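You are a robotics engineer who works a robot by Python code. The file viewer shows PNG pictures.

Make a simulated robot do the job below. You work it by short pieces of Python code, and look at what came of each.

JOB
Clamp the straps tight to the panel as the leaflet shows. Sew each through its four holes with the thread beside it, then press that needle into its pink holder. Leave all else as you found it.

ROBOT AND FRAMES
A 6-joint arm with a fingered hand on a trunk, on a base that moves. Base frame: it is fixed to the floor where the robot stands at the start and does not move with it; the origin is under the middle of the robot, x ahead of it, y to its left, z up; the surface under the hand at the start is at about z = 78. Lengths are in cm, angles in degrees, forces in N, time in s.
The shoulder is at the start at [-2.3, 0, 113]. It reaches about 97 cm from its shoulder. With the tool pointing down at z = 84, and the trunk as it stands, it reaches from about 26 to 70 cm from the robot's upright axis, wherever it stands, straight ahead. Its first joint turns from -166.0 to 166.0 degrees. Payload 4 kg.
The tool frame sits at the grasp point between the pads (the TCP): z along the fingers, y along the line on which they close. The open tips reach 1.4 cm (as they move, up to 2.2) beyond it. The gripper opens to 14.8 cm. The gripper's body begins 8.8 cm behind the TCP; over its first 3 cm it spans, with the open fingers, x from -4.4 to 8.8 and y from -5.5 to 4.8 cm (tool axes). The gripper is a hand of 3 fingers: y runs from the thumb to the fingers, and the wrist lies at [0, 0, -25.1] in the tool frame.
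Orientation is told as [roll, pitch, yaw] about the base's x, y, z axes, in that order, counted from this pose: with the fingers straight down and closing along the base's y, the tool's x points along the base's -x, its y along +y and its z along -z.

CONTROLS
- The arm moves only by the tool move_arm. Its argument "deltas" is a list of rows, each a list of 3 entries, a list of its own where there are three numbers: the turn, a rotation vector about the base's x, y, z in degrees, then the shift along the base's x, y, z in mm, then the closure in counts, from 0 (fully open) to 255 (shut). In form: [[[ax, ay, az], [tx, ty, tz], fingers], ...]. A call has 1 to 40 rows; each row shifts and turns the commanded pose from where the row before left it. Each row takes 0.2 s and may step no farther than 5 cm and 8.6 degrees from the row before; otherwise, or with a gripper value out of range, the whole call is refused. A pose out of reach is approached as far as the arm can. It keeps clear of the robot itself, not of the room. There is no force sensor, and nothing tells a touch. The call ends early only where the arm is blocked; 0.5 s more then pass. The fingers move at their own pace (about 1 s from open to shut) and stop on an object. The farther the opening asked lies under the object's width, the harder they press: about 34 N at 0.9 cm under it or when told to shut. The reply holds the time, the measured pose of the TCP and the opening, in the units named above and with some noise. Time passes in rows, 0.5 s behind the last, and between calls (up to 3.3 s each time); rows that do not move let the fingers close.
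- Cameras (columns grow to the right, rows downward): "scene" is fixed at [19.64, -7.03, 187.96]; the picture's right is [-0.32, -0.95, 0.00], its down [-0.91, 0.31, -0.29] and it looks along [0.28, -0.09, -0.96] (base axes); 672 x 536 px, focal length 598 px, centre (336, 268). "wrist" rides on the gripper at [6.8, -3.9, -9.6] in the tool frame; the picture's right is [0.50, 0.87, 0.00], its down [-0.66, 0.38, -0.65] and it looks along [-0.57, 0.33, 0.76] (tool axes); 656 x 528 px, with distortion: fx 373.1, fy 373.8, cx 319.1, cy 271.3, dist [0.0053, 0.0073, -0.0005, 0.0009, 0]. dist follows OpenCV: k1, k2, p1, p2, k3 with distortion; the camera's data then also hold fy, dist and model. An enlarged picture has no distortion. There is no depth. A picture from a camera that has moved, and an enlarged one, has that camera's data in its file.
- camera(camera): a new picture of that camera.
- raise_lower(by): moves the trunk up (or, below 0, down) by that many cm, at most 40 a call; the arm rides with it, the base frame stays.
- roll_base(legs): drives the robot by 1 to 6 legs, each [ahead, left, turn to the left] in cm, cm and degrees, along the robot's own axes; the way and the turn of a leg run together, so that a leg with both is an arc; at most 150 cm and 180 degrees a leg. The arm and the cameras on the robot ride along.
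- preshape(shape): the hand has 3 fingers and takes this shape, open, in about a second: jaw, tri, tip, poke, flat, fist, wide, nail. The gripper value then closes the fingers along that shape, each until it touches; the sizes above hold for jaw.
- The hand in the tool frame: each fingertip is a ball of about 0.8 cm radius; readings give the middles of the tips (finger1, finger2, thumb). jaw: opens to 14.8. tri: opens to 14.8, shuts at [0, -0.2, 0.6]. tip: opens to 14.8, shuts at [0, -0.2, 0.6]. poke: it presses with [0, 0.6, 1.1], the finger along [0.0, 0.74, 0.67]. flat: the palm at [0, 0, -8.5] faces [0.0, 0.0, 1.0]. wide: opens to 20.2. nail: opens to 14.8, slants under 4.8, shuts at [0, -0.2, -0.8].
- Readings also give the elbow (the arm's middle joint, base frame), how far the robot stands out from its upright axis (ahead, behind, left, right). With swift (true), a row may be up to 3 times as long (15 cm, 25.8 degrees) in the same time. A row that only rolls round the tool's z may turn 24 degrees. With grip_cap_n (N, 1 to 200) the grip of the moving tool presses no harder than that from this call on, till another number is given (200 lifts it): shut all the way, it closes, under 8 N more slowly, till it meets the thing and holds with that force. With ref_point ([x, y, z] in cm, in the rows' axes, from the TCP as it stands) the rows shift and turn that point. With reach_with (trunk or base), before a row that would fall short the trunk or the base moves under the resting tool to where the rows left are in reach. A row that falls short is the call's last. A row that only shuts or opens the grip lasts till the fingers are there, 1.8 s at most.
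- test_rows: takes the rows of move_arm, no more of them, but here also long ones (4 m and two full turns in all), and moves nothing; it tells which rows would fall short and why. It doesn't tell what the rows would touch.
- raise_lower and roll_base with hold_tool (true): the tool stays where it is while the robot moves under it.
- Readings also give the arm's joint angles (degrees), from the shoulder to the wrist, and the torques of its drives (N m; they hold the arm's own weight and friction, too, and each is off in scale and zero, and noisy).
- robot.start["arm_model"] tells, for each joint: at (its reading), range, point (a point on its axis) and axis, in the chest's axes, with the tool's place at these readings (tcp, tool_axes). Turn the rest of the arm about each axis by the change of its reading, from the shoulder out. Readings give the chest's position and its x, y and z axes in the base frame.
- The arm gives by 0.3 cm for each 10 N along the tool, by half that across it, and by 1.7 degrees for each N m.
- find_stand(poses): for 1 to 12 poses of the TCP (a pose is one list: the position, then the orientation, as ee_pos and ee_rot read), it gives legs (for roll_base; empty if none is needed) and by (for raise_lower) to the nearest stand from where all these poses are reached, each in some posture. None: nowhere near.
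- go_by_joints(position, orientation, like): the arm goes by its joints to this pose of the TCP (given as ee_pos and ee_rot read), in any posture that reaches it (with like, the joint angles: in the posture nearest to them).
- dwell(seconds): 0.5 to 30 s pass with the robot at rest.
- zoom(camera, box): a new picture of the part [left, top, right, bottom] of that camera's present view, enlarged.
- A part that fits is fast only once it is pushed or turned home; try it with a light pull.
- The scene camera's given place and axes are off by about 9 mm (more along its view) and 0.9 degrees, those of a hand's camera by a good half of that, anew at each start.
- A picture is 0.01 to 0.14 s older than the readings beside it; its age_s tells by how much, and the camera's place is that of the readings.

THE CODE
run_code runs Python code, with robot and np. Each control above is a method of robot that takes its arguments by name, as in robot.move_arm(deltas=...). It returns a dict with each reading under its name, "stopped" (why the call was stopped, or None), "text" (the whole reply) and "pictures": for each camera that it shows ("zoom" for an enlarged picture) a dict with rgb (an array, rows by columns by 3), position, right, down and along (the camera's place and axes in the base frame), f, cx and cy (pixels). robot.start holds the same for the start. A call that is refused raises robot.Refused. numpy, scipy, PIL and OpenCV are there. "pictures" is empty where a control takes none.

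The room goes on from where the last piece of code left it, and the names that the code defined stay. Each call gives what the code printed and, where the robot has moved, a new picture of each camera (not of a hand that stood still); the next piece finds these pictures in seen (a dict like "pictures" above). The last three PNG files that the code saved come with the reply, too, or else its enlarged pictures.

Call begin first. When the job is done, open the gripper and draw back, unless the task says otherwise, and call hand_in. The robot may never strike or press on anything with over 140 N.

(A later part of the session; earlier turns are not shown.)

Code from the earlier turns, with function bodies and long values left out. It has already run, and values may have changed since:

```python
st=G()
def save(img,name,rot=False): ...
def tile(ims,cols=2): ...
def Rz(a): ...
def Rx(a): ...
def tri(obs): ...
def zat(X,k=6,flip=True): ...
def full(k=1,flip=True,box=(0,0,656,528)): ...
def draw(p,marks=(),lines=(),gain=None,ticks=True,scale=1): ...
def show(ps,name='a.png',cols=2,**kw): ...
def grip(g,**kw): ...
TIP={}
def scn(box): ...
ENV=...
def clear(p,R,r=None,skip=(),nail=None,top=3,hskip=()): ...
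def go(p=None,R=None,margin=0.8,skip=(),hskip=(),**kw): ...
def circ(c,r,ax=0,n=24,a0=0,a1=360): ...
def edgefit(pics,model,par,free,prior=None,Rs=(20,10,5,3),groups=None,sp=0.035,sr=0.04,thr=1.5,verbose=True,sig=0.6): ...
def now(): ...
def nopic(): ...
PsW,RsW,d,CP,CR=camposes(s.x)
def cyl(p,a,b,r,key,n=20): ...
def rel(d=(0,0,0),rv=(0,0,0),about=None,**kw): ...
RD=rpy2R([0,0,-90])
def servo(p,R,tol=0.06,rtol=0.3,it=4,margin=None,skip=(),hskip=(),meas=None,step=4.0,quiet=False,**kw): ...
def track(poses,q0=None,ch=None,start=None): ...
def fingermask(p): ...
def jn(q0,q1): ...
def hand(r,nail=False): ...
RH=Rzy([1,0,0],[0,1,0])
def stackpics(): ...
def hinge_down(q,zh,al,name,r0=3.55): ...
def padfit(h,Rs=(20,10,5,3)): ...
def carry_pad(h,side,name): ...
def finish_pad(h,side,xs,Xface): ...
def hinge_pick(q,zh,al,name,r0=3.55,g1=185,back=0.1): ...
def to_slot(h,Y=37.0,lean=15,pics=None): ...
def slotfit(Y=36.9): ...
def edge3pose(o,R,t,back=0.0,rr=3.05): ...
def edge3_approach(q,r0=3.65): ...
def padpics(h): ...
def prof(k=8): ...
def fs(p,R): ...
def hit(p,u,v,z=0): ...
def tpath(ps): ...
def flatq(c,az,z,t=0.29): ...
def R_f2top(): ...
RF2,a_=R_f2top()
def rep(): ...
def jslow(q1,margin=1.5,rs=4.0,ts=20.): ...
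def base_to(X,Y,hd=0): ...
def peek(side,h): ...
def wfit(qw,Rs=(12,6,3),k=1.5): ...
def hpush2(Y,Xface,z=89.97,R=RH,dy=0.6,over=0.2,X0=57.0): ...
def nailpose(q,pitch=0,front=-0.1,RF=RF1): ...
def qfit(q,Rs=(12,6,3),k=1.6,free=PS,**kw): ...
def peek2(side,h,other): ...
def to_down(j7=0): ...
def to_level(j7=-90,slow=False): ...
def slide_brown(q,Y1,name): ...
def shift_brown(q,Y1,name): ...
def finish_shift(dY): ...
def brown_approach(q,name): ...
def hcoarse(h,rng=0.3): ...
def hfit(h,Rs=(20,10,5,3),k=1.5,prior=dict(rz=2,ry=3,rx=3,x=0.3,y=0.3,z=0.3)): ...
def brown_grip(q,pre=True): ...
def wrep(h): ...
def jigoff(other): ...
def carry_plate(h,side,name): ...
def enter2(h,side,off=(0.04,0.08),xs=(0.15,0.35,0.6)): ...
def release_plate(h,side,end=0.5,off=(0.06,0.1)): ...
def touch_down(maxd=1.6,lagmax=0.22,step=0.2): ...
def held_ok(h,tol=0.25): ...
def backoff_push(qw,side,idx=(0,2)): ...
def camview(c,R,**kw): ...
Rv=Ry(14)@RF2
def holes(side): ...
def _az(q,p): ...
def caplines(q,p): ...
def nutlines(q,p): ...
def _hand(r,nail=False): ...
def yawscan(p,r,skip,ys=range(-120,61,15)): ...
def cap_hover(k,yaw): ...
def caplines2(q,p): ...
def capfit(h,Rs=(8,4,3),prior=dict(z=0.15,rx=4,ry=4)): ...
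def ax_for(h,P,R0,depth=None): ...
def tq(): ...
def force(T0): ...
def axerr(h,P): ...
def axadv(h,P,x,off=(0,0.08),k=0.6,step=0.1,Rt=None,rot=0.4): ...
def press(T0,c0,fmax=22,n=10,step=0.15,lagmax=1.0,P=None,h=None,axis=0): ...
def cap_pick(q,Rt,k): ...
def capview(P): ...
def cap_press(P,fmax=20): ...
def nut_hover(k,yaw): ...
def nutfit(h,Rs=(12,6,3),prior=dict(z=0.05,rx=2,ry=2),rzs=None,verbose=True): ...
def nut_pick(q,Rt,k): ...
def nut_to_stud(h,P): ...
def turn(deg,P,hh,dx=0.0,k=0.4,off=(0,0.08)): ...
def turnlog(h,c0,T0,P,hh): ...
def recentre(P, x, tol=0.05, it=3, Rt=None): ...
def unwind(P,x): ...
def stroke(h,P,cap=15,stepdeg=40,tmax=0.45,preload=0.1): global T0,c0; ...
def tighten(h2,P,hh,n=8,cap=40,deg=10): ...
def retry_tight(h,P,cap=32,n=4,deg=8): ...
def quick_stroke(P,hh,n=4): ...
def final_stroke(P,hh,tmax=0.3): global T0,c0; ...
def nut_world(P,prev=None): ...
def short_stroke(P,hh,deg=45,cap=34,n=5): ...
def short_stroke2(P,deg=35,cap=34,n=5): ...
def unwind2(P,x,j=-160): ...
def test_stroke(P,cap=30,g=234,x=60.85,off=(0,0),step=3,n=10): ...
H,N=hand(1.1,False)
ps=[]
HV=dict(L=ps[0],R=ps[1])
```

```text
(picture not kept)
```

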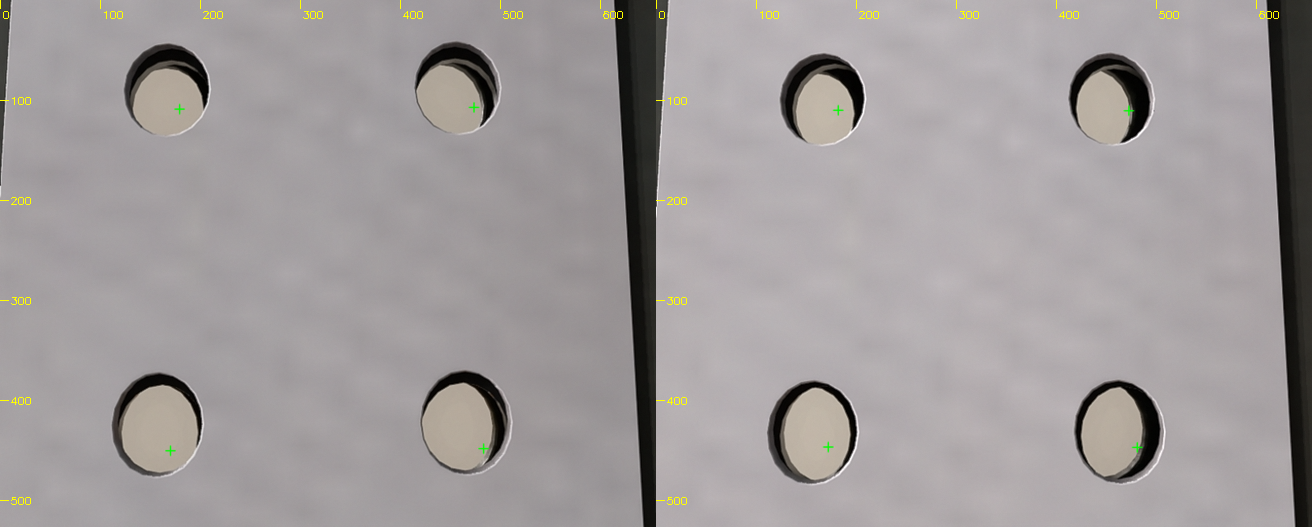

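```python
def holelines(q,p):
    c,s=np.cos(np.radians(q['a'])),np.sin(np.radians(q['a'])); L=[]
    for dz in(1,-1):
        for dy in(1,-1):
            y,z=dy*q['sy'],dz*q['sz']; L.append(circ([q['x'],q['y']+c*y-s*z,q['z']+s*y+c*z],q['r'],0,28))
    return L
HF={}
for s in 'LR':
    q=dict(x=63.55,y=TIP[s+'U'][1]+0.1,z=98.44,a=0,sy=0.9,sz=0.9,r=0.26)
    HF[s]=edgefit([HV[s]],holelines,q,['y','z','a','sy','sz','r'],Rs=(6,4,3))
# more views
MV={'L':[HV['L']],'R':[HV['R']]}
for s in 'RL':
    Y=TIP[s+'U'][1]
    for c,Rr in(([50,Y+5,95],Rv),([50,Y-5,95],Rv),([50,Y,93],RF2)):
        try:
            camview(c,Rr); MV[s].append(zat([63.55,Y,98.4],5.5))
        except Exception as e: print(e)
nopic(); save(tile([draw(p,lines=holelines(HF[s],p),scale=0.66) for s in 'LR' for p in MV[s]],4),'a.png')
```

```text
y=2.735(0.001) z=98.442(0.001) a=-0.035(0.048) sy=0.894(0.001) sz=0.894(0.001) r=0.256(0.001) | n [112] med [0.3]
y=-9.253(0.001) z=98.394(0.001) a=-0.162(0.053) sy=0.898(0.001) sz=0.897(0.001) r=0.256(0.001) | n [112] med [0.5]
clearance (0.71, 'SR', 'f2tip')
clearance (0.33, 'SL', 'f2tip')
at 3617 s; pictures: scene, wrist, z.png, a.png
```

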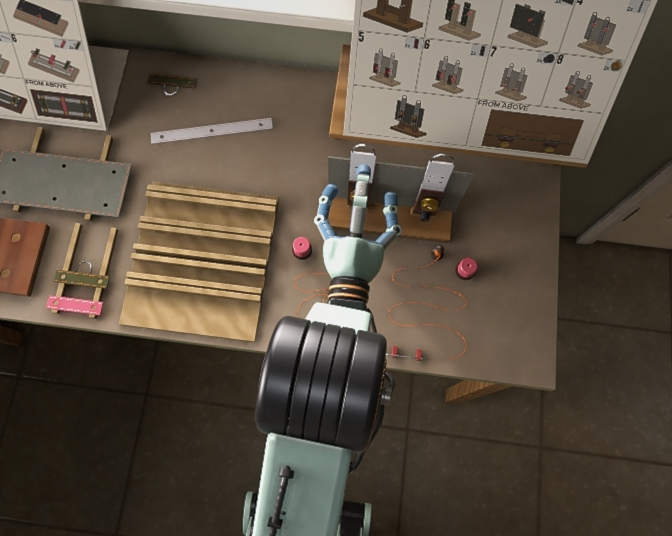

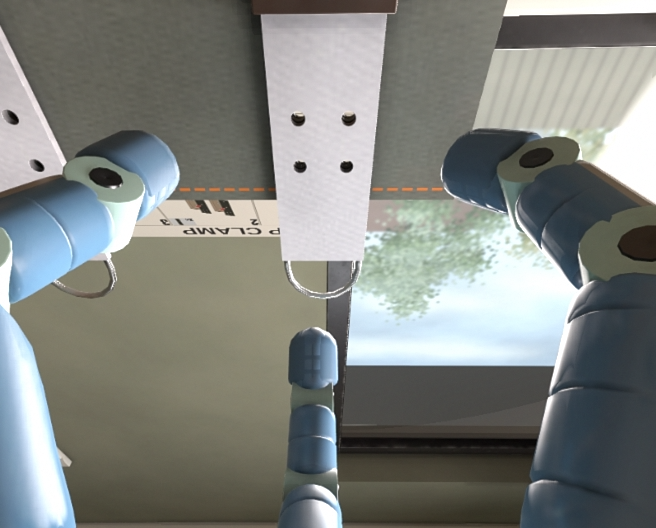

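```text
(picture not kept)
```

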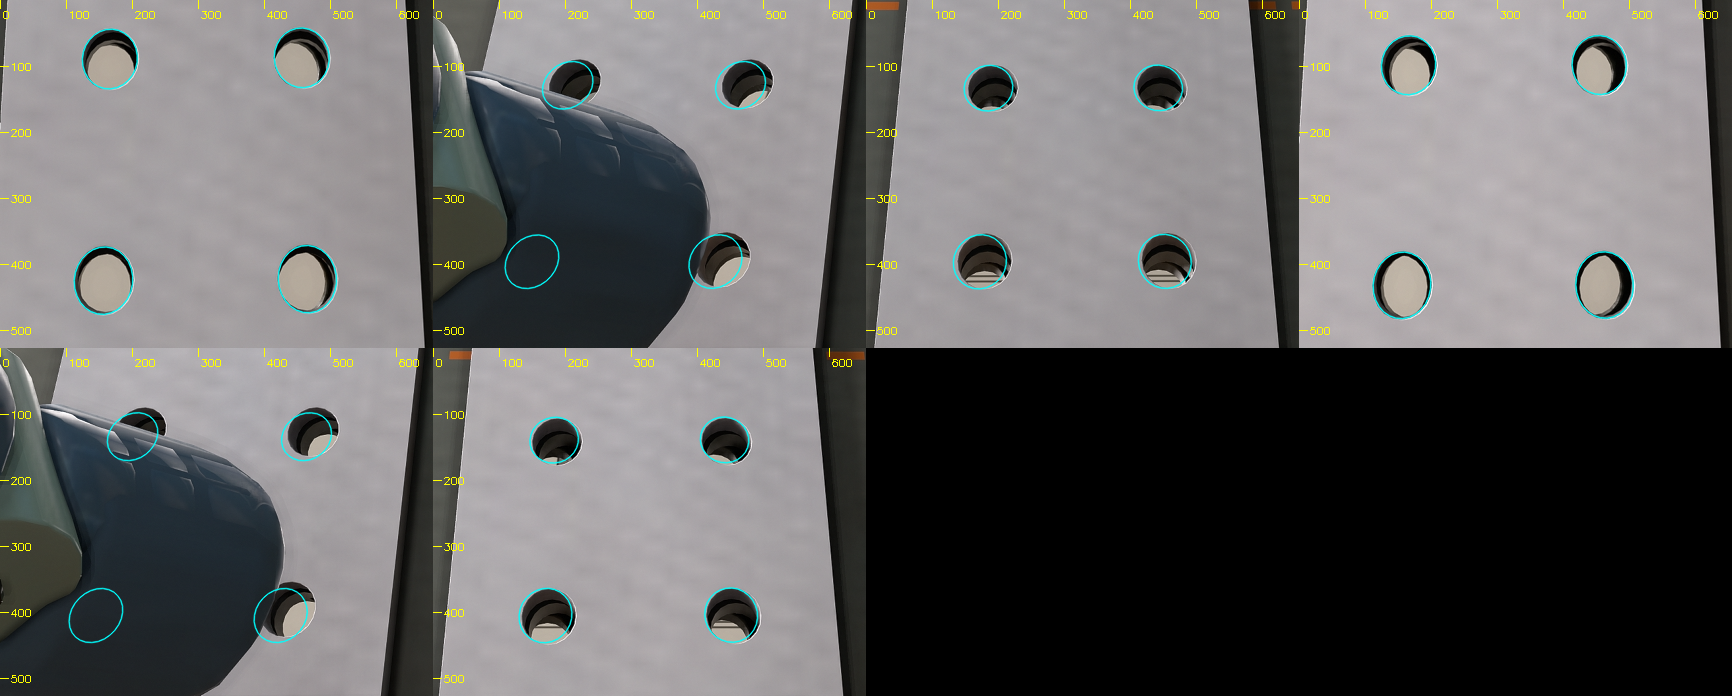

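```python
for s in 'LR':
    q=dict(HF[s],sy=0.9,sz=0.9,r=0.257,a=0)
    HF[s]=edgefit([fingermask(p) for p in MV[s]],holelines,q,['x','y','z'],groups=list(range(len(MV[s]))),Rs=(12,6,3),verbose=2)
go([52,2,101],RH,quiet=True); now(); to_down(0); print(st.tp.round(1),st.tR.round(2),st.last['joint angles'])
nopic(); show([scn([280,225,390,315]),scn([375,310,475,390])])
```

```text
x=63.653(0.022) y=2.707(0.021) z=98.473(0.021) | n [112, 83, 112] med [0.4, 0.6, 0.4]
[[ 0.001 -0.027  0.028  0.013 -0.01  -0.01 ]
 [ 0.032  0.015 -0.001  0.008  0.008 -0.   ]
 [-0.033  0.011 -0.027  0.007 -0.001  0.003]]
x=63.616(0.022) y=-9.276(0.021) z=98.427(0.021) | n [112, 73, 112] med [0.4, 0.7, 0.4]
[[ 0.031 -0.021  0.032  0.058 -0.01  -0.008]
 [ 0.     0.016 -0.037  0.026  0.015  0.006]
 [-0.031  0.004  0.006  0.058 -0.008  0.01 ]]
t 3624.7 W [ 54.41   7.42 104.13] [  9.8 -86.6  -7.5] w 8.9 J [0, 32, 134, 0, -80, -89]
t 3627.7 W [ 43.27   6.51 104.59] [ 13.5 -13.3 -45.4] w 8.9 J [0, 5, 119, 0, 29, -44]
t 3629.7 W [ 36.3    7.02 101.83] [  0.5   0.3 -87.5] w 8.9 J [0, 8, 118, 0, 46, 0]
[ 36.3   7.1 101.9] [[-0.04  1.    0.01]
 [ 1.    0.04  0.01]
 [ 0.01  0.01 -1.  ]] [-0.3, 7.9, 0.0, 118.5, 0.3, 45.8, -0.4]
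at 3631 s; pictures: scene, wrist, z.png, a.png
```

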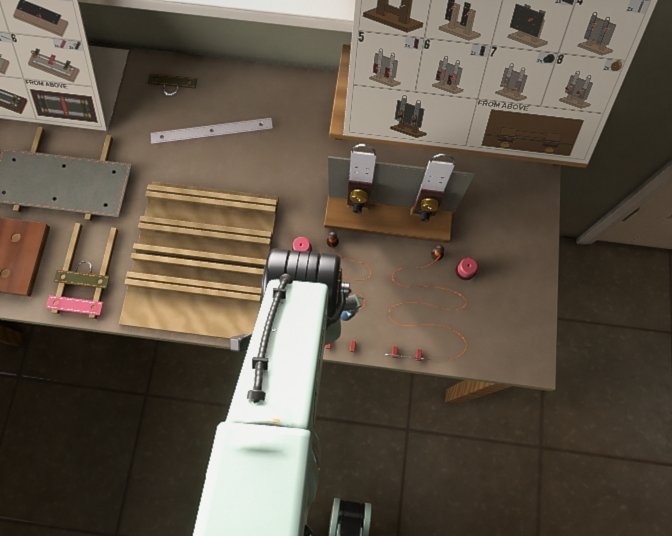

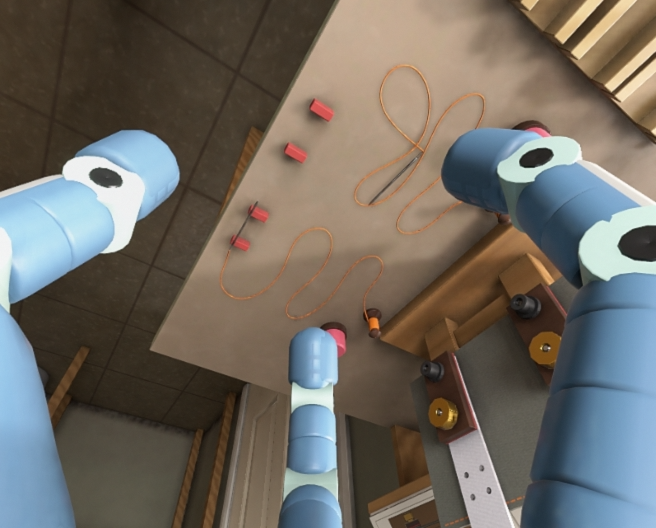

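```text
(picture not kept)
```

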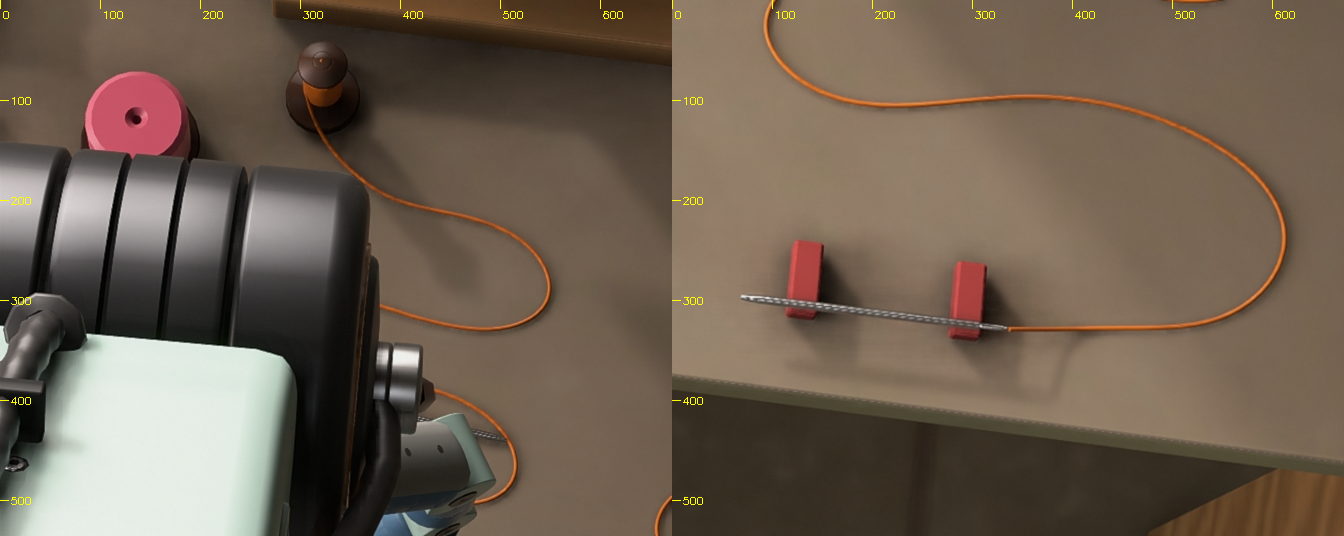

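```python
NV=[]
for p_ in([39,-7,88],[41,-4,86],[37,-9.5,86.5]):
    go(p_,RD,quiet=True); now(); NV.append(full(3))
    print(st.tp.round(2),st.last['joint angles'])
nopic(); save(tile([draw(p,scale=0.33) for p in NV],3),'a.png')
```

```text
[38.97 -7.24 88.13] [17.9, 28.8, 0.0, 114.2, 4.0, 29.9, -19.4]
[40.97 -4.23 85.9 ] [13.6, 32.5, 0.0, 111.5, 3.0, 28.7, -14.2]
[36.9  -9.56 86.33] [21.4, 30.1, 0.0, 116.6, 5.5, 26.4, -24.4]
at 3650 s; pictures: scene, wrist, z.png, a.png
```

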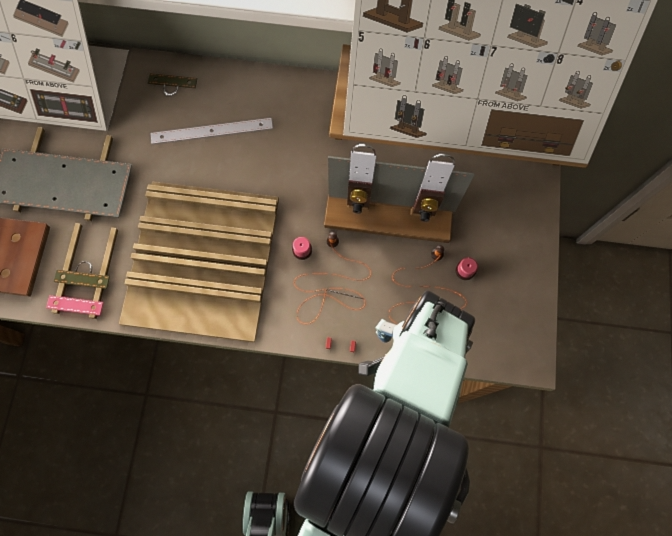

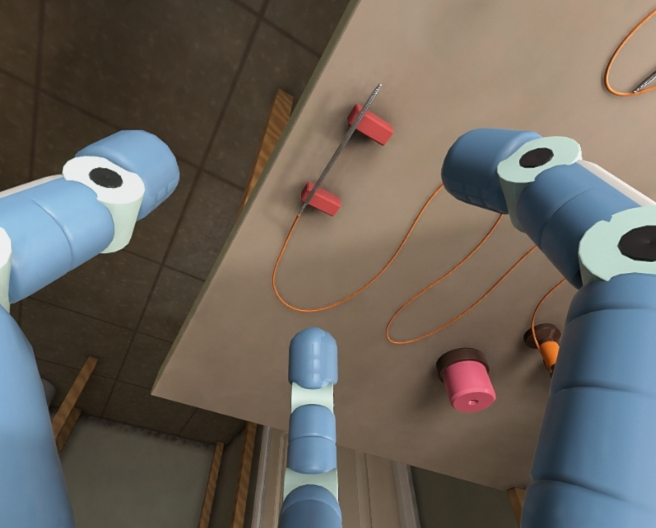

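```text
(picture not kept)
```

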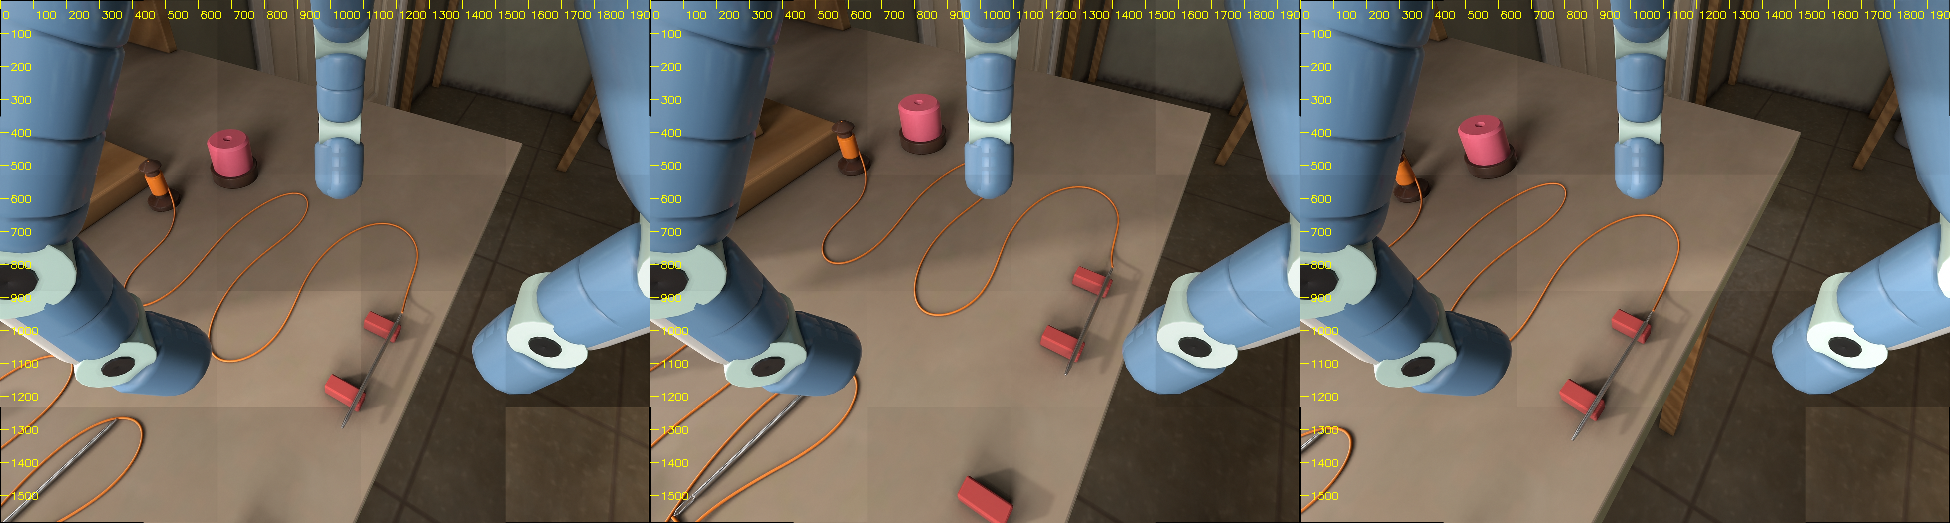

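```python
A=tri([(NV[0],1040,1292),(NV[1],1262,1132),(NV[2],825,1332)]); B=tri([(NV[0],1215,950),(NV[1],1400,812),(NV[2],1065,945)]); print(A,B,np.linalg.norm(A[0]-B[0]))
NA,NB=A[0],B[0]; mid=(NA+NB)/2
go([mid[0]-0.5,mid[1],86],RD,quiet=True); go(R=Rz(-60)@RD,quiet=True); go([mid[0]+0.5,mid[1],83],quiet=True); now(); print(st.last['joint angles'])
ps=[zat(NA,6),zat(NB,6),zat(mid,2.2)]; nopic(); show(ps,cols=3)
```

```text
(array([37.648, -5.453, 79.142]), [0.029, 0.02, 0.043]) (array([ 37.762, -12.462,  79.103]), [0.027, 0.005, 0.031]) 7.010618483357392
[20.5, 35.3, 0.0, 113.9, 5.6, 24.2, 36.7]
at 3658 s; pictures: scene, wrist, z.png, a.png
```

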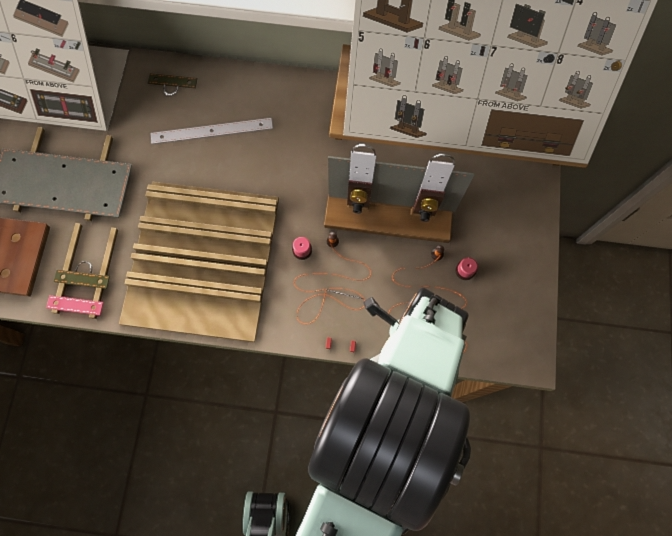

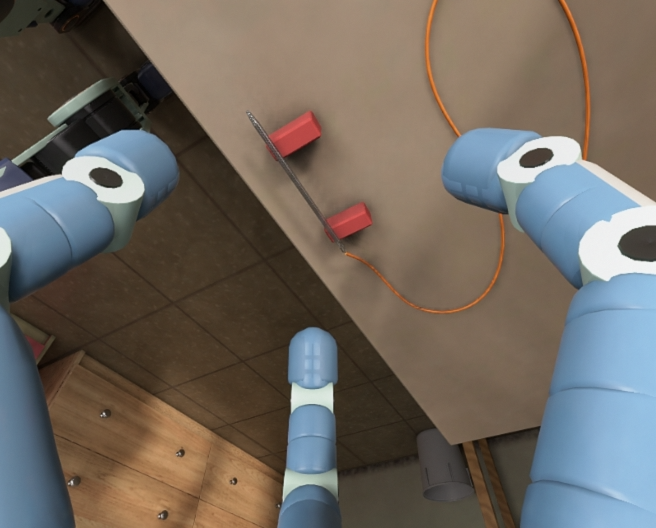

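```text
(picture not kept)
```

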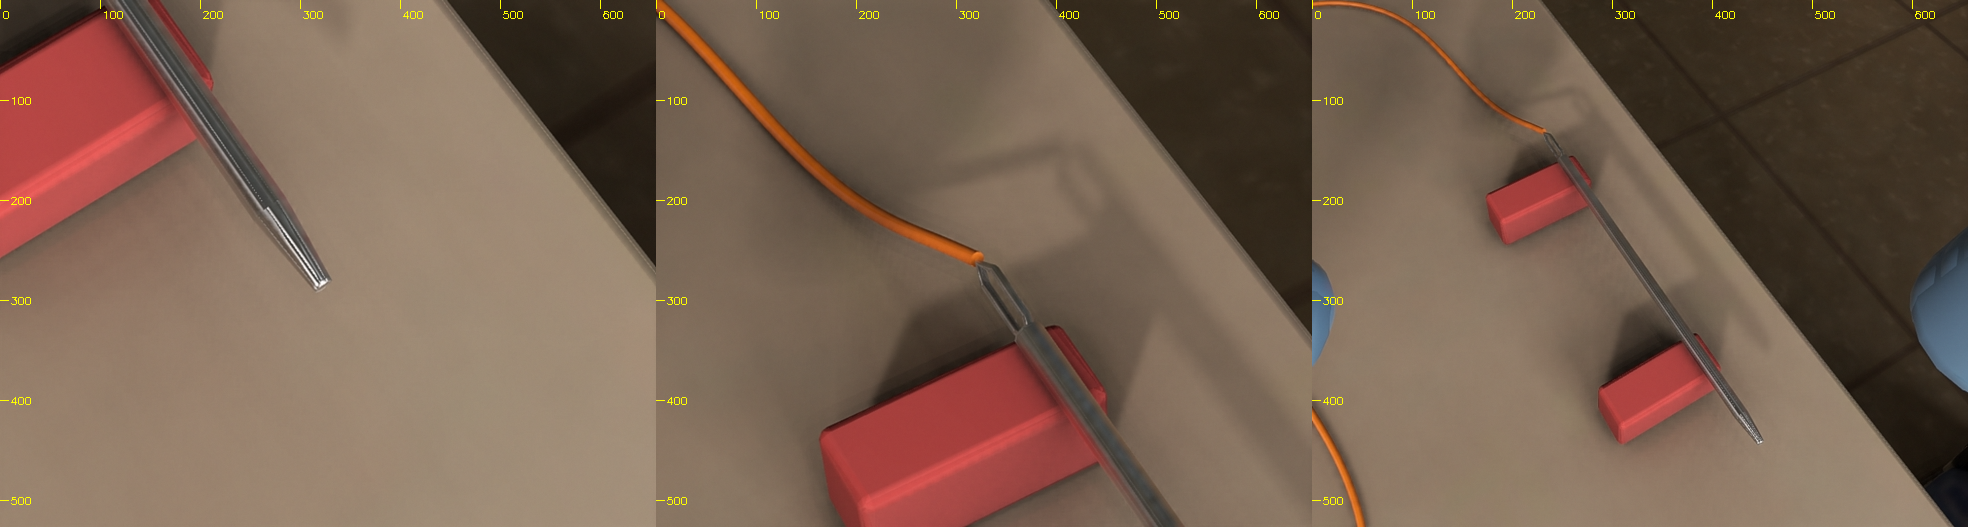

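```python
def needlelines(q,p):
    a=np.array([q['ax'],q['ay'],q['az']]); b=np.array([q['bx'],q['by'],q['bz']]); u=(b-a)/np.linalg.norm(b-a)
    return cyl(p,a+u*q.get('s0',0.6),a+u*q.get('s1',6.2),q['r'],'n',60)
q=dict(zip(['ax','ay','az','bx','by','bz'],np.r_[NA,NB]),r=0.12)
qn=edgefit(NV+ps,needlelines,q,['ax','az','bx','bz','r'],groups=[0,1,2,3,3,3],Rs=(8,4,3))
def visible(Xt,r=1.23):
    H,N=_hand(r,False); H=H[[not n.startswith(('cam','palm','neck','wrist')) for n in N]]
    d=Xt-CP; L=np.linalg.norm(d); d=d/L; t=np.clip((H[:,:3]-CP)@d,0,L); return (np.linalg.norm(CP+t[:,None]*d-H[:,:3],axis=1)-H[:,3]-0.05).min()
for beta in(90,66,55,30,0):
    for phi in(0,60,120,180,240,300):
        n=np.array([np.sin(np.radians(beta))*np.cos(np.radians(phi)),np.sin(np.radians(beta))*np.sin(np.radians(phi)),np.cos(np.radians(beta))]); c=np.array([0,0,0.6])
        v=c+4*n-CP; ang=np.degrees(np.arccos(v@n/np.linalg.norm(v)))
        cc=CR.T@v; uv=cc[:2]/cc[2]*373+[319,271]
        print(beta,phi,'vis',[round(visible(c+s*n),1) for s in(-5,-4,-3,-2,2,2.5,3,4,5,5.5)],'view angle %.0f'%ang,uv.round(0))
        if beta==0: break
```

```text
ax=37.643(0.019) az=79.084(0.087) bx=37.759(0.019) bz=78.958(0.088) r=0.108(0.001) | n [120, 119, 120, 21, 36, 115] med [0.4, 0.4, 0.4, 0.4, 1.0, 1.5]
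90 0 vis [np.float64(1.0), np.float64(0.7), np.float64(0.3), np.float64(0.0), np.float64(0.1), np.float64(0.5), np.float64(0.9), np.float64(1.7), np.float64(2.6), np.float64(3.0)] view angle 104 [383. 145.]
90 60 vis [np.float64(-0.2), np.float64(-0.3), np.float64(-0.5), np.float64(-0.9), np.float64(-0.8), np.float64(-0.6), np.float64(-0.5), np.float64(-0.3), np.float64(-0.1), np.float64(-0.0)] view angle 73 [432. 247.]
90 120 vis [np.float64(2.6), np.float64(1.7), np.float64(0.9), np.float64(0.1), np.float64(0.0), np.float64(0.3), np.float64(0.4), np.float64(0.7), np.float64(0.9), np.float64(0.9)] view angle 46 [363. 318.]
90 180 vis [np.float64(2.6), np.float64(1.7), np.float64(0.9), np.float64(0.1), np.float64(0.0), np.float64(0.2), np.float64(0.3), np.float64(0.7), np.float64(1.0), np.float64(1.1)] view angle 44 [261. 318.]
90 240 vis [np.float64(-0.1), np.float64(-0.3), np.float64(-0.5), np.float64(-0.8), np.float64(-0.9), np.float64(-0.6), np.float64(-0.5), np.float64(-0.3), np.float64(-0.2), np.float64(-0.1)] view angle 71 [189. 247.]
90 300 vis [np.float64(0.9), np.float64(0.7), np.float64(0.4), np.float64(0.0), np.float64(0.1), np.float64(0.5), np.float64(0.9), np.float64(1.7), np.float64(2.6), np.float64(3.0)] view angle 102 [234. 144.]
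66 0 vis [np.float64(1.1), np.float64(0.8), np.float64(0.4), np.float64(-0.0), np.float64(0.2), np.float64(0.6), np.float64(1.0), np.float64(1.9), np.float64(2.7), np.float64(3.1)] view angle 81 [369. 133.]
66 60 vis [np.float64(-0.8), np.float64(-0.6), np.float64(-0.7), np.float64(-0.6), np.float64(-0.7), np.float64(-0.6), np.float64(-0.3), np.float64(0.2), np.float64(0.5), np.float64(0.6)] view angle 57 [412. 220.]
66 120 vis [np.float64(1.7), np.float64(1.1), np.float64(0.4), np.float64(-0.0), np.float64(-0.0), np.float64(0.1), np.float64(0.0), np.float64(0.0), np.float64(0.1), np.float64(0.1)] view angle 29 [356. 284.]
66 180 vis [np.float64(1.7), np.float64(1.1), np.float64(0.4), np.float64(-0.0), np.float64(-0.0), np.float64(0.1), np.float64(0.2), np.float64(0.2), np.float64(0.2), np.float64(0.2)] view angle 27 [269. 284.]
66 240 vis [np.float64(-0.9), np.float64(-0.8), np.float64(-0.7), np.float64(-0.6), np.float64(-0.7), np.float64(-0.6), np.float64(-0.4), np.float64(0.2), np.float64(0.4), np.float64(0.5)] view angle 54 [211. 220.]
66 300 vis [np.float64(1.2), np.float64(0.8), np.float64(0.4), np.float64(-0.0), np.float64(0.2), np.float64(0.6), np.float64(1.0), np.float64(1.9), np.float64(2.7), np.float64(3.1)] view angle 80 [250. 133.]
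55 0 vis [np.float64(1.0), np.float64(0.7), np.float64(0.3), np.float64(-0.0), np.float64(0.3), np.float64(0.6), np.float64(1.0), np.float64(1.8), np.float64(2.6), np.float64(2.9)] view angle 71 [361. 135.]
55 60 vis [np.float64(-0.4), np.float64(-0.3), np.float64(-0.4), np.float64(-0.3), np.float64(-0.7), np.float64(-0.5), np.float64(-0.3), np.float64(0.2), np.float64(0.7), np.float64(0.8)] view angle 50 [399. 210.]
55 120 vis [np.float64(1.2), np.float64(0.7), np.float64(0.3), np.float64(-0.0), np.float64(-0.1), np.float64(-0.1), np.float64(-0.2), np.float64(-0.2), np.float64(-0.3), np.float64(-0.3)] view angle 22 [351. 268.]
55 180 vis [np.float64(1.2), np.float64(0.7), np.float64(0.3), np.float64(-0.0), np.float64(-0.0), np.float64(-0.0), np.float64(-0.1), np.float64(-0.1), np.float64(-0.1), np.float64(-0.1)] view angle 20 [274. 268.]
55 240 vis [np.float64(-0.4), np.float64(-0.4), np.float64(-0.4), np.float64(-0.4), np.float64(-0.8), np.float64(-0.5), np.float64(-0.3), np.float64(0.1), np.float64(0.6), np.float64(0.8)] view angle 48 [225. 210.]
55 300 vis [np.float64(1.0), np.float64(0.7), np.float64(0.3), np.float64(-0.0), np.float64(0.3), np.float64(0.6), np.float64(1.0), np.float64(1.8), np.float64(2.6), np.float64(2.9)] view angle 70 [260. 135.]
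30 0 vis [np.float64(1.1), np.float64(0.8), np.float64(0.4), np.float64(0.3), np.float64(0.3), np.float64(0.5), np.float64(0.8), np.float64(1.3), np.float64(1.9), np.float64(2.2)] view angle 51 [339. 153.]
30 60 vis [np.float64(0.8), np.float64(0.7), np.float64(0.4), np.float64(0.3), np.float64(-0.5), np.float64(-0.4), np.float64(-0.3), np.float64(0.2), np.float64(0.6), np.float64(0.8)] view angle 36 [362. 195.]
30 120 vis [np.float64(1.1), np.float64(0.8), np.float64(0.4), np.float64(0.3), np.float64(-0.2), np.float64(-0.3), np.float64(-0.4), np.float64(-0.6), np.float64(-0.7), np.float64(-0.8)] view angle 15 [336. 230.]
30 180 vis [np.float64(1.1), np.float64(0.8), np.float64(0.4), np.float64(0.3), np.float64(-0.1), np.float64(-0.2), np.float64(-0.3), np.float64(-0.4), np.float64(-0.5), np.float64(-0.6)] view angle 13 [289. 230.]
30 240 vis [np.float64(0.7), np.float64(0.7), np.float64(0.4), np.float64(0.3), np.float64(-0.5), np.float64(-0.4), np.float64(-0.3), np.float64(0.1), np.float64(0.5), np.float64(0.7)] view angle 35 [262. 195.]
30 300 vis [np.float64(1.1), np.float64(0.8), np.float64(0.4), np.float64(0.3), np.float64(0.3), np.float64(0.5), np.float64(0.8), np.float64(1.4), np.float64(1.9), np.float64(2.2)] view angle 50 [285. 153.]
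0 0 vis [np.float64(2.4), np.float64(2.1), np.float64(1.5), np.float64(1.1), np.float64(0.3), np.float64(0.4), np.float64(0.5), np.float64(0.7), np.float64(1.0), np.float64(1.1)] view angle 28 [312. 188.]
at 3658 s; pictures: none, as the robot has not moved
```

```python
FX=63.63; BX=FX+0.9
def HO(s,w,back=False):
    c=HF[s]; dy=(0.9 if w[1]=='O' else -0.9)*(1 if s=='L' else -1); return np.array([BX if back else FX,c['y']+dy,c['z']+(0.9 if w[0]=='U' else -0.9)])
ENV0=dict(ENV)
for s in 'LR':
    y=HF[s]['y']; ENV['S'+s]=([FX,y-1.95,85.9],[FX+0.3,y+1.95,106.7]); ENV['G'+s]=([FX+0.6,y-2.25,85.9],[BX,y+2.25,100.7])
ENV['PJ']=([FX+0.3,-14.9,85.4],[FX+0.6,8.3,101.05])
def Rside(rho,alpha,phi=180,beta=None,lead=1):
    # needle (leading end) toward lead*X; hand rolled by rho about X (rho>0: body at -Y), tilted by alpha toward the leading end
    z=Rx(rho)@np.array([lead*np.sin(np.radians(alpha)),0,-np.cos(np.radians(alpha))]); u=Rx(rho)@np.array([lead*np.cos(np.radians(alpha)),0,np.sin(np.radians(alpha))])
    R=np.array([u,np.cross(z,u),z]).T; return R@Rz(-phi)
GP=np.array([0,-0.25,0.6])
for rho in(0,45,60,70,80,90):
    for al in(0,8,12):
        R=Rside(rho,al); n=-R[:,0]; Hc=HO('R','UO')+[0.45,0,0]; o=None
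        for d in np.arange(5,1.5,-0.05):
            c=clear(Hc-n*(d+0.45)-R@GP,R,r=1.23,top=1)[0]
            if c[0]<0.1: break
        print(rho,al,round(d,2),c)
Rp=Rz(-180)@RD
qs=track([([38,-9,86],Rz(-90)@RD),([38,-9,86],Rp),([37.7,-9.2,79.7],Rp),([45,-9.2,98],Rp),([50,-10,100],Rside(35,5)),([56,-10,99.3],Rside(70,8)),([60.8,-10,99.3],Rside(70,8))])
```

```text
0 0 4.7 (0.05, 'SR', 'f21')
0 8 4.1 (0.07, 'SR', 'f21')
0 12 3.8 (0.08, 'SR', 'f21')
45 0 4.6 (0.06, 'SR', 'f21')
45 8 4.05 (0.09, 'SR', 'f21')
45 12 3.75 (0.09, 'SR', 'f21')
60 0 3.4 (0.09, 'SR', 'f21')
60 8 3.05 (0.06, 'SR', 'f21')
60 12 2.9 (0.07, 'SR', 'f21')
70 0 2.95 (0.09, 'SR', 'f21')
70 8 2.75 (0.09, 'SR', 'f21')
70 12 2.6 (0.07, 'SR', 'f21')
80 0 3.15 (0.07, 'PJ', 'f21')
80 8 2.75 (0.08, 'PJ', 'f21')
80 12 2.55 (0.07, 'SR', 'f2tip')
90 0 4.1 (0.06, 'PJ', 'f21')
90 8 3.5 (0.08, 'PJ', 'f21')
90 12 3.15 (0.06, 'PJ', 'f21')
  q [ 20.  31. 115.   6.  27.  67.] min|j6| 25  limit margin 32  minJ2 31 err 0.00
  q [ 20.  31. 115.   6.  27. 157.] min|j6| 27  limit margin 15  minJ2 31 err 0.00
  q [ 20.  40. 114.   8.  20. 155.] min|j6| 20  limit margin 16  minJ2 34 err 0.00
  q [ 19.  25.  98.   3.  50. 161.] min|j6| 24  limit margin 11  minJ2 25 err 0.00
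  q [ 32.  40.  77.  38.  75. 225.] min|j6| 53  limit margin -53  minJ2 27 err 0.00
  q [ 36.  67.  45.  64. 103. 231.] min|j6| 79  limit margin -59  minJ2 43 err 0.00
  q [ 34.  92.  -9.  72. 112. 259.] min|j6| 105  limit margin -87  minJ2 73 err 1.20
at 3658 s; pictures: none, as the robot has not moved
```

```python
def Rneedle(n,z,phi):
    z=np.array(z,float); z/=np.linalg.norm(z); u=np.array(n,float); u=u-z*(u@z); u/=np.linalg.norm(u); return np.array([u,np.cross(z,u),z]).T@Rz(-phi)
def GPf(phi,d=0.33,z=0.65): return Rz(phi-180)@np.array([0,-d,z])
n=(NA-NB)/np.linalg.norm(NA-NB); R=Rneedle(n,[0,0,-1],300); c=np.array([37.7,-9.1,79.1])
go([38,-9,85],R,quiet=True); grip(190); servo(c-R@GPf(300)+[0,0,3],R); print(st.last['joint angles'])
pA=zat(c,2.2); pA2=zat(c+[0,2,0],4); pA3=zat(c+[0,-2,0],4)
nopic(); show([pA,pA2,pA3],cols=3,marks=[NA,NB,c])
```

```text
servo 4 at [37.39 -9.24 82.7 ] err [-0.02  0.13  0.05] [0.1  0.15 0.08] w 3.77
[20.7, 35.2, 0.0, 115.4, 6.6, 22.5, 34.5]
at 3670 s; pictures: scene, wrist, z.png, a.png
```

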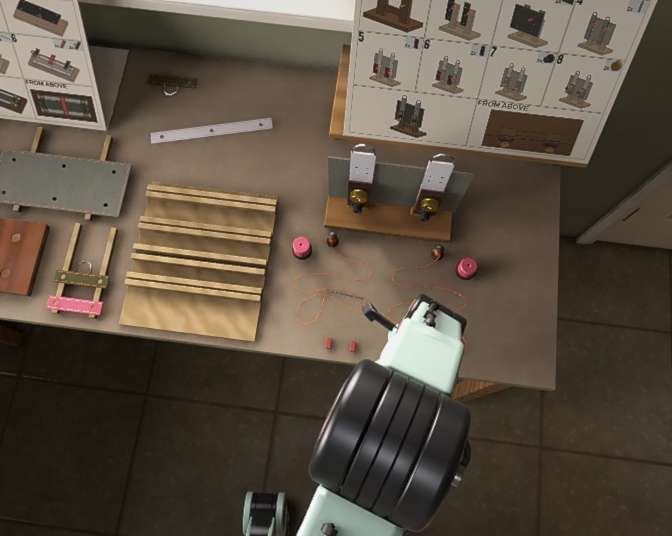

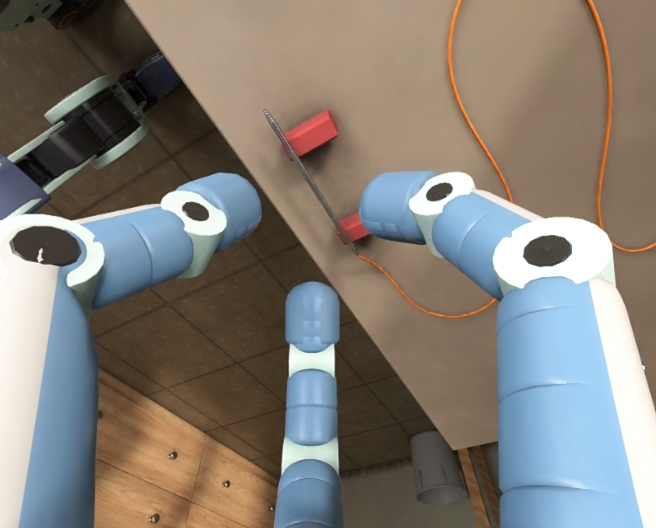

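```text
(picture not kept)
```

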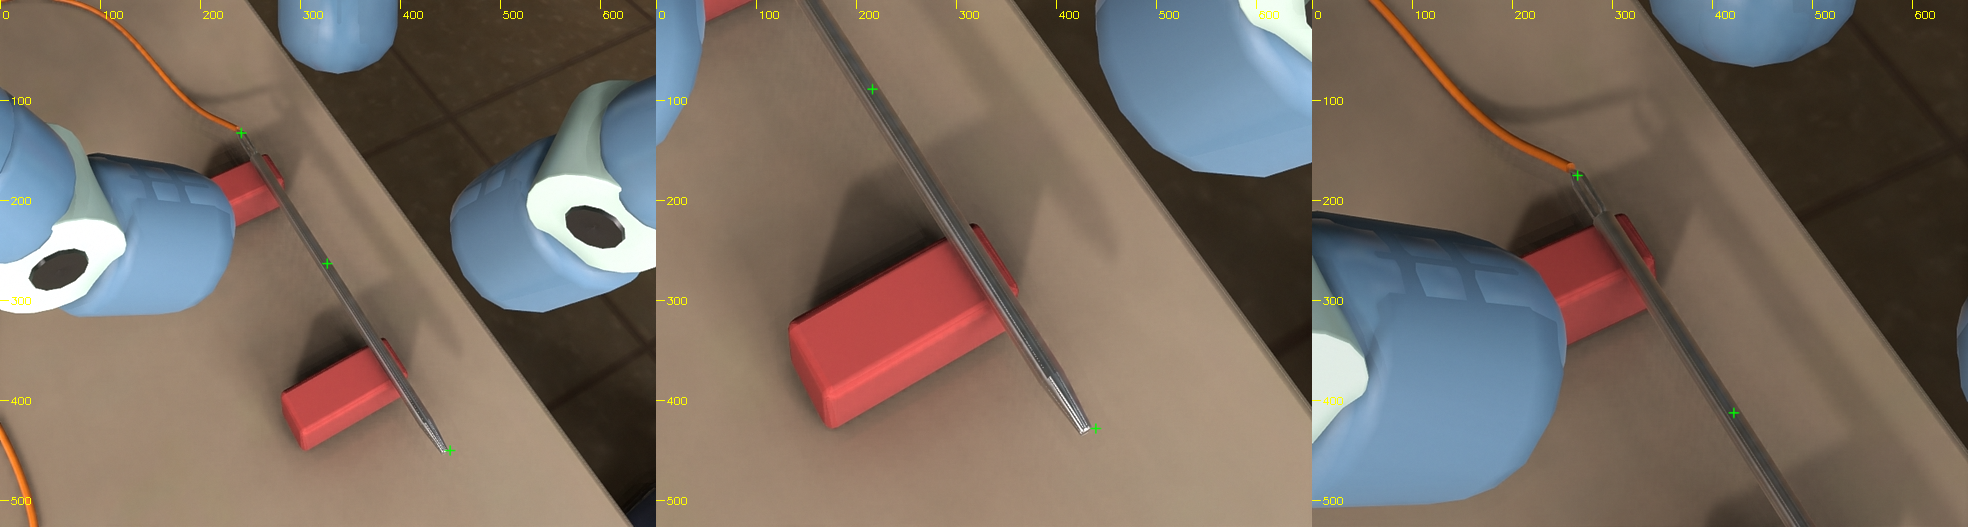

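```python
for uv in((134,322),(319,224),(174,385),(362,288)): print(hit(pA2,*uv,79.0).round(2))
for uv in((310,213),(344,262)): print(hit(pA3,*uv,79.0).round(2))
for z in(79.0,79.1,79.2):
    a=hit(pA2,430,432,z); b=hit(pA3,262,172,z); print(z,a.round(2),b.round(2),np.linalg.norm(a-b).round(3))
print(tri([(pA2,430,432),(NV[0],1040,1292),(NV[1],1262,1132),(NV[2],825,1332)]))
print(hit(pA2,178,428,77.9).round(2))
```

```text
[39.42 -7.51 79.  ]
[37.53 -7.49 79.  ]
[39.37 -6.87 79.  ]
[37.52 -6.8  79.  ]
[ 37.54 -11.83  79.  ]
[ 37.51 -11.09  79.  ]
79.0 [37.69 -5.49 79.  ] [ 37.74 -12.59  79.  ] 7.102
79.1 [37.72 -5.47 79.1 ] [ 37.77 -12.52  79.1 ] 7.047
79.2 [37.75 -5.45 79.2 ] [ 37.8  -12.44  79.2 ] 6.992
(array([37.672, -5.489, 79.02 ]), [0.026, 0.025, 0.029, 0.055])
[39.35 -6.85 77.9 ]
at 3670 s; pictures: none, as the robot has not moved
```

```python
NA=np.array([37.73,-5.47,79.12]); NB=np.array([37.77,-12.49,79.12]); n=(NA-NB)/np.linalg.norm(NA-NB); R=Rneedle(n,[0,0,-1],300); c=np.array([37.75+0.06,-9.3,79.12])
grip(210); pg=c-R@GPf(300)
servo(pg+[0,0,1.5],R,tol=0.05); servo(pg+[0,0,0.4],R,tol=0.05,step=0.5); servo(pg,R,tol=0.05,step=0.3); print(st.tips)
nopic(); show([zat(c,2.2),zat(c,5)],marks=[NA,NB,c,st.tp+st.tR@GPf(300)])
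```

```text
servo 4 at [37.44 -9.32 81.28] err [ 0.04  0.01 -0.01] [-0.06 -0.07 -0.01] w 2.45
servo 4 at [37.38 -9.23 80.15] err [ 0.1  -0.07  0.02] [-0.07 -0.09  0.01] w 2.45
servo 3 at [37.52 -9.3  79.79] err [-0.04 -0.01 -0.02] [-0.09 -0.09 -0.03] w 2.45
[[ 1.8   0.99  0.65]
 [-1.78  1.02  0.64]
 [ 0.04 -2.14  0.59]]
at 3691 s; pictures: scene, wrist, z.png, a.png
```

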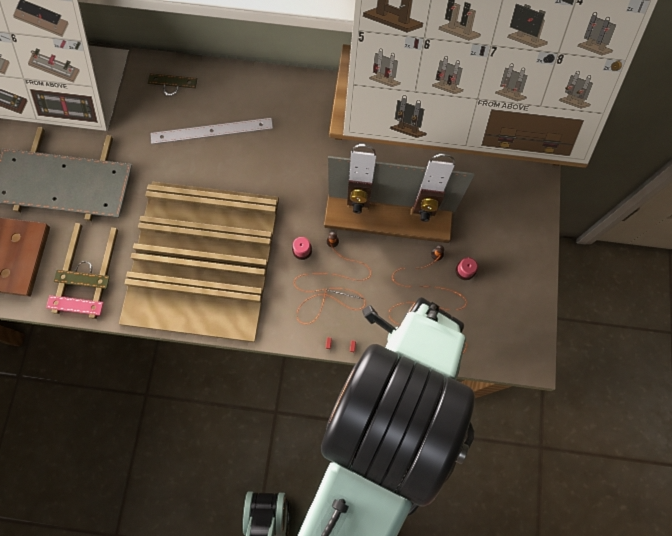

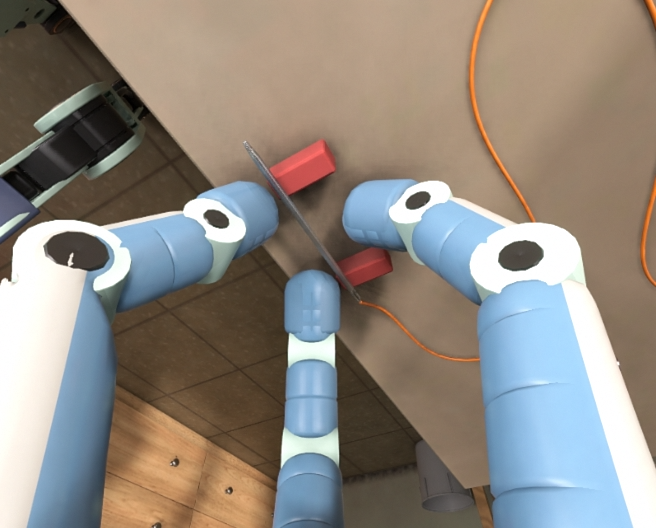

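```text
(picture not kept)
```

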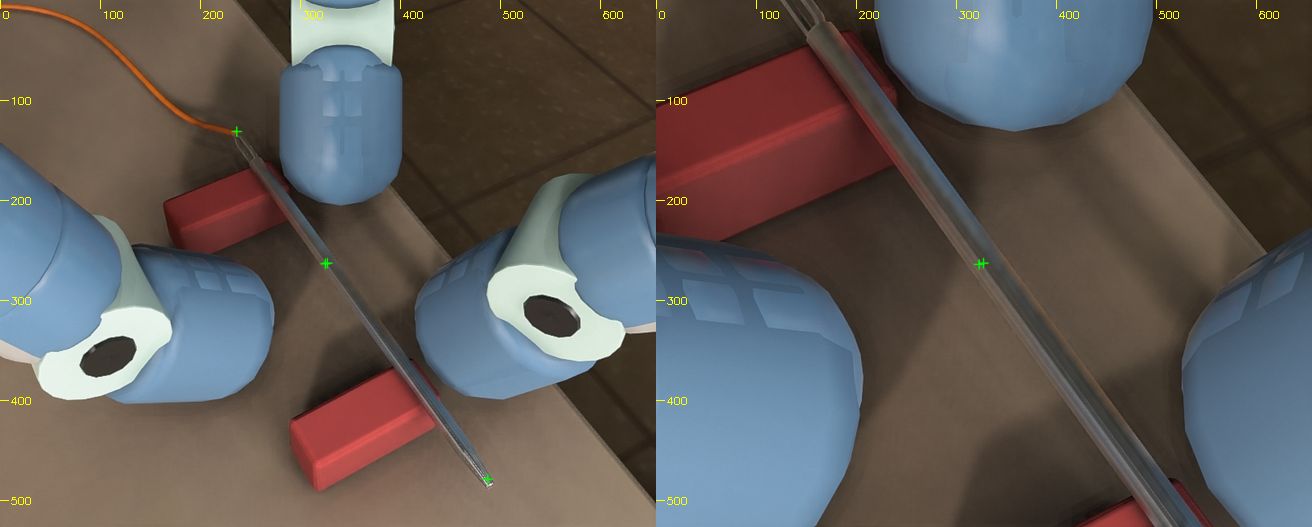

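```python
grip(226,grip_cap_n=6); now(); print(st.tips.tolist(),st.last['grip_width']); p1=zat(c,3)
grip(255,grip_cap_n=6); robot.dwell(seconds=1); now(); print(st.tips.tolist(),st.last['grip_width']); p2=zat(c,3)
nopic(); show([p1,p2],marks=[NA,NB,c])
```

```text
[[1.38, 0.83, 0.57], [-1.44, 0.75, 0.58], [0.08, -1.56, 0.62]] 1.57
[[0.85, 0.43, 0.6], [-0.64, 0.32, 0.6], [-0.08, -0.63, 0.59]] 0.0
at 3699 s; pictures: scene, wrist, z.png, a.png
```

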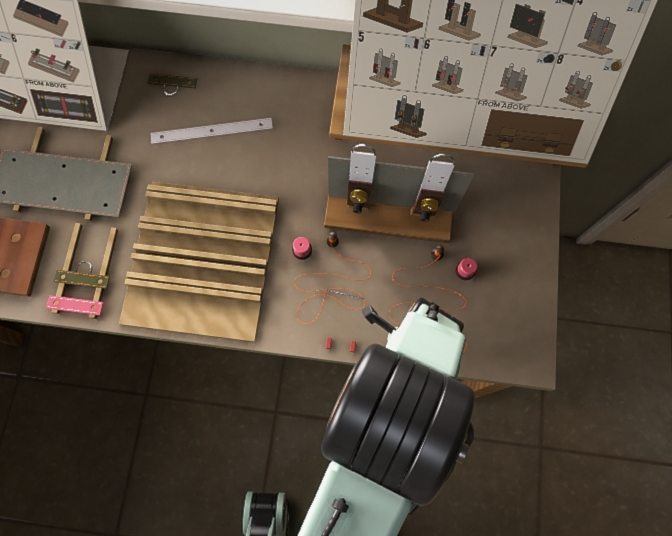

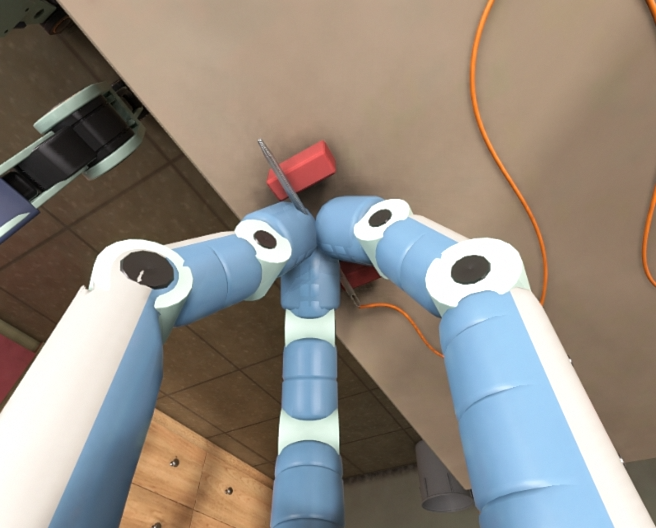

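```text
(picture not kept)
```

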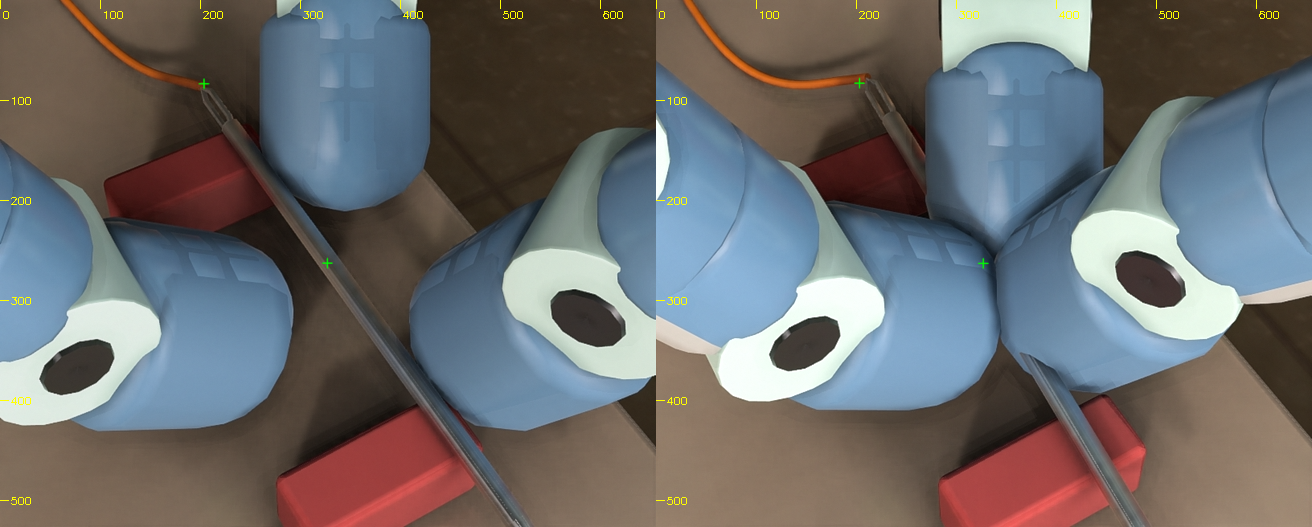

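```python
rel([0.1,0,0.6],step=0.2); now(); print(st.tips.tolist()); p1=zat(st.tp+st.tR@[0,0,0.6],2.2)
rel([2,0,2],step=0.4); now(); print(st.tips.tolist()); p2=zat(st.tp+st.tR@[0,0,0.6],2.2)
robot.dwell(seconds=5); now(); p3=zat(st.tp+st.tR@[0,0,0.6],2.2)
nopic(); show([p1,p2,p3],cols=3)
```

```text
[[0.85, 0.43, 0.6], [-0.74, 0.36, 0.53], [0.0, -0.66, 0.56]]
[[0.85, 0.43, 0.6], [-0.74, 0.36, 0.53], [0.0, -0.66, 0.56]]
at 3713 s; pictures: scene, wrist, z.png, a.png
```

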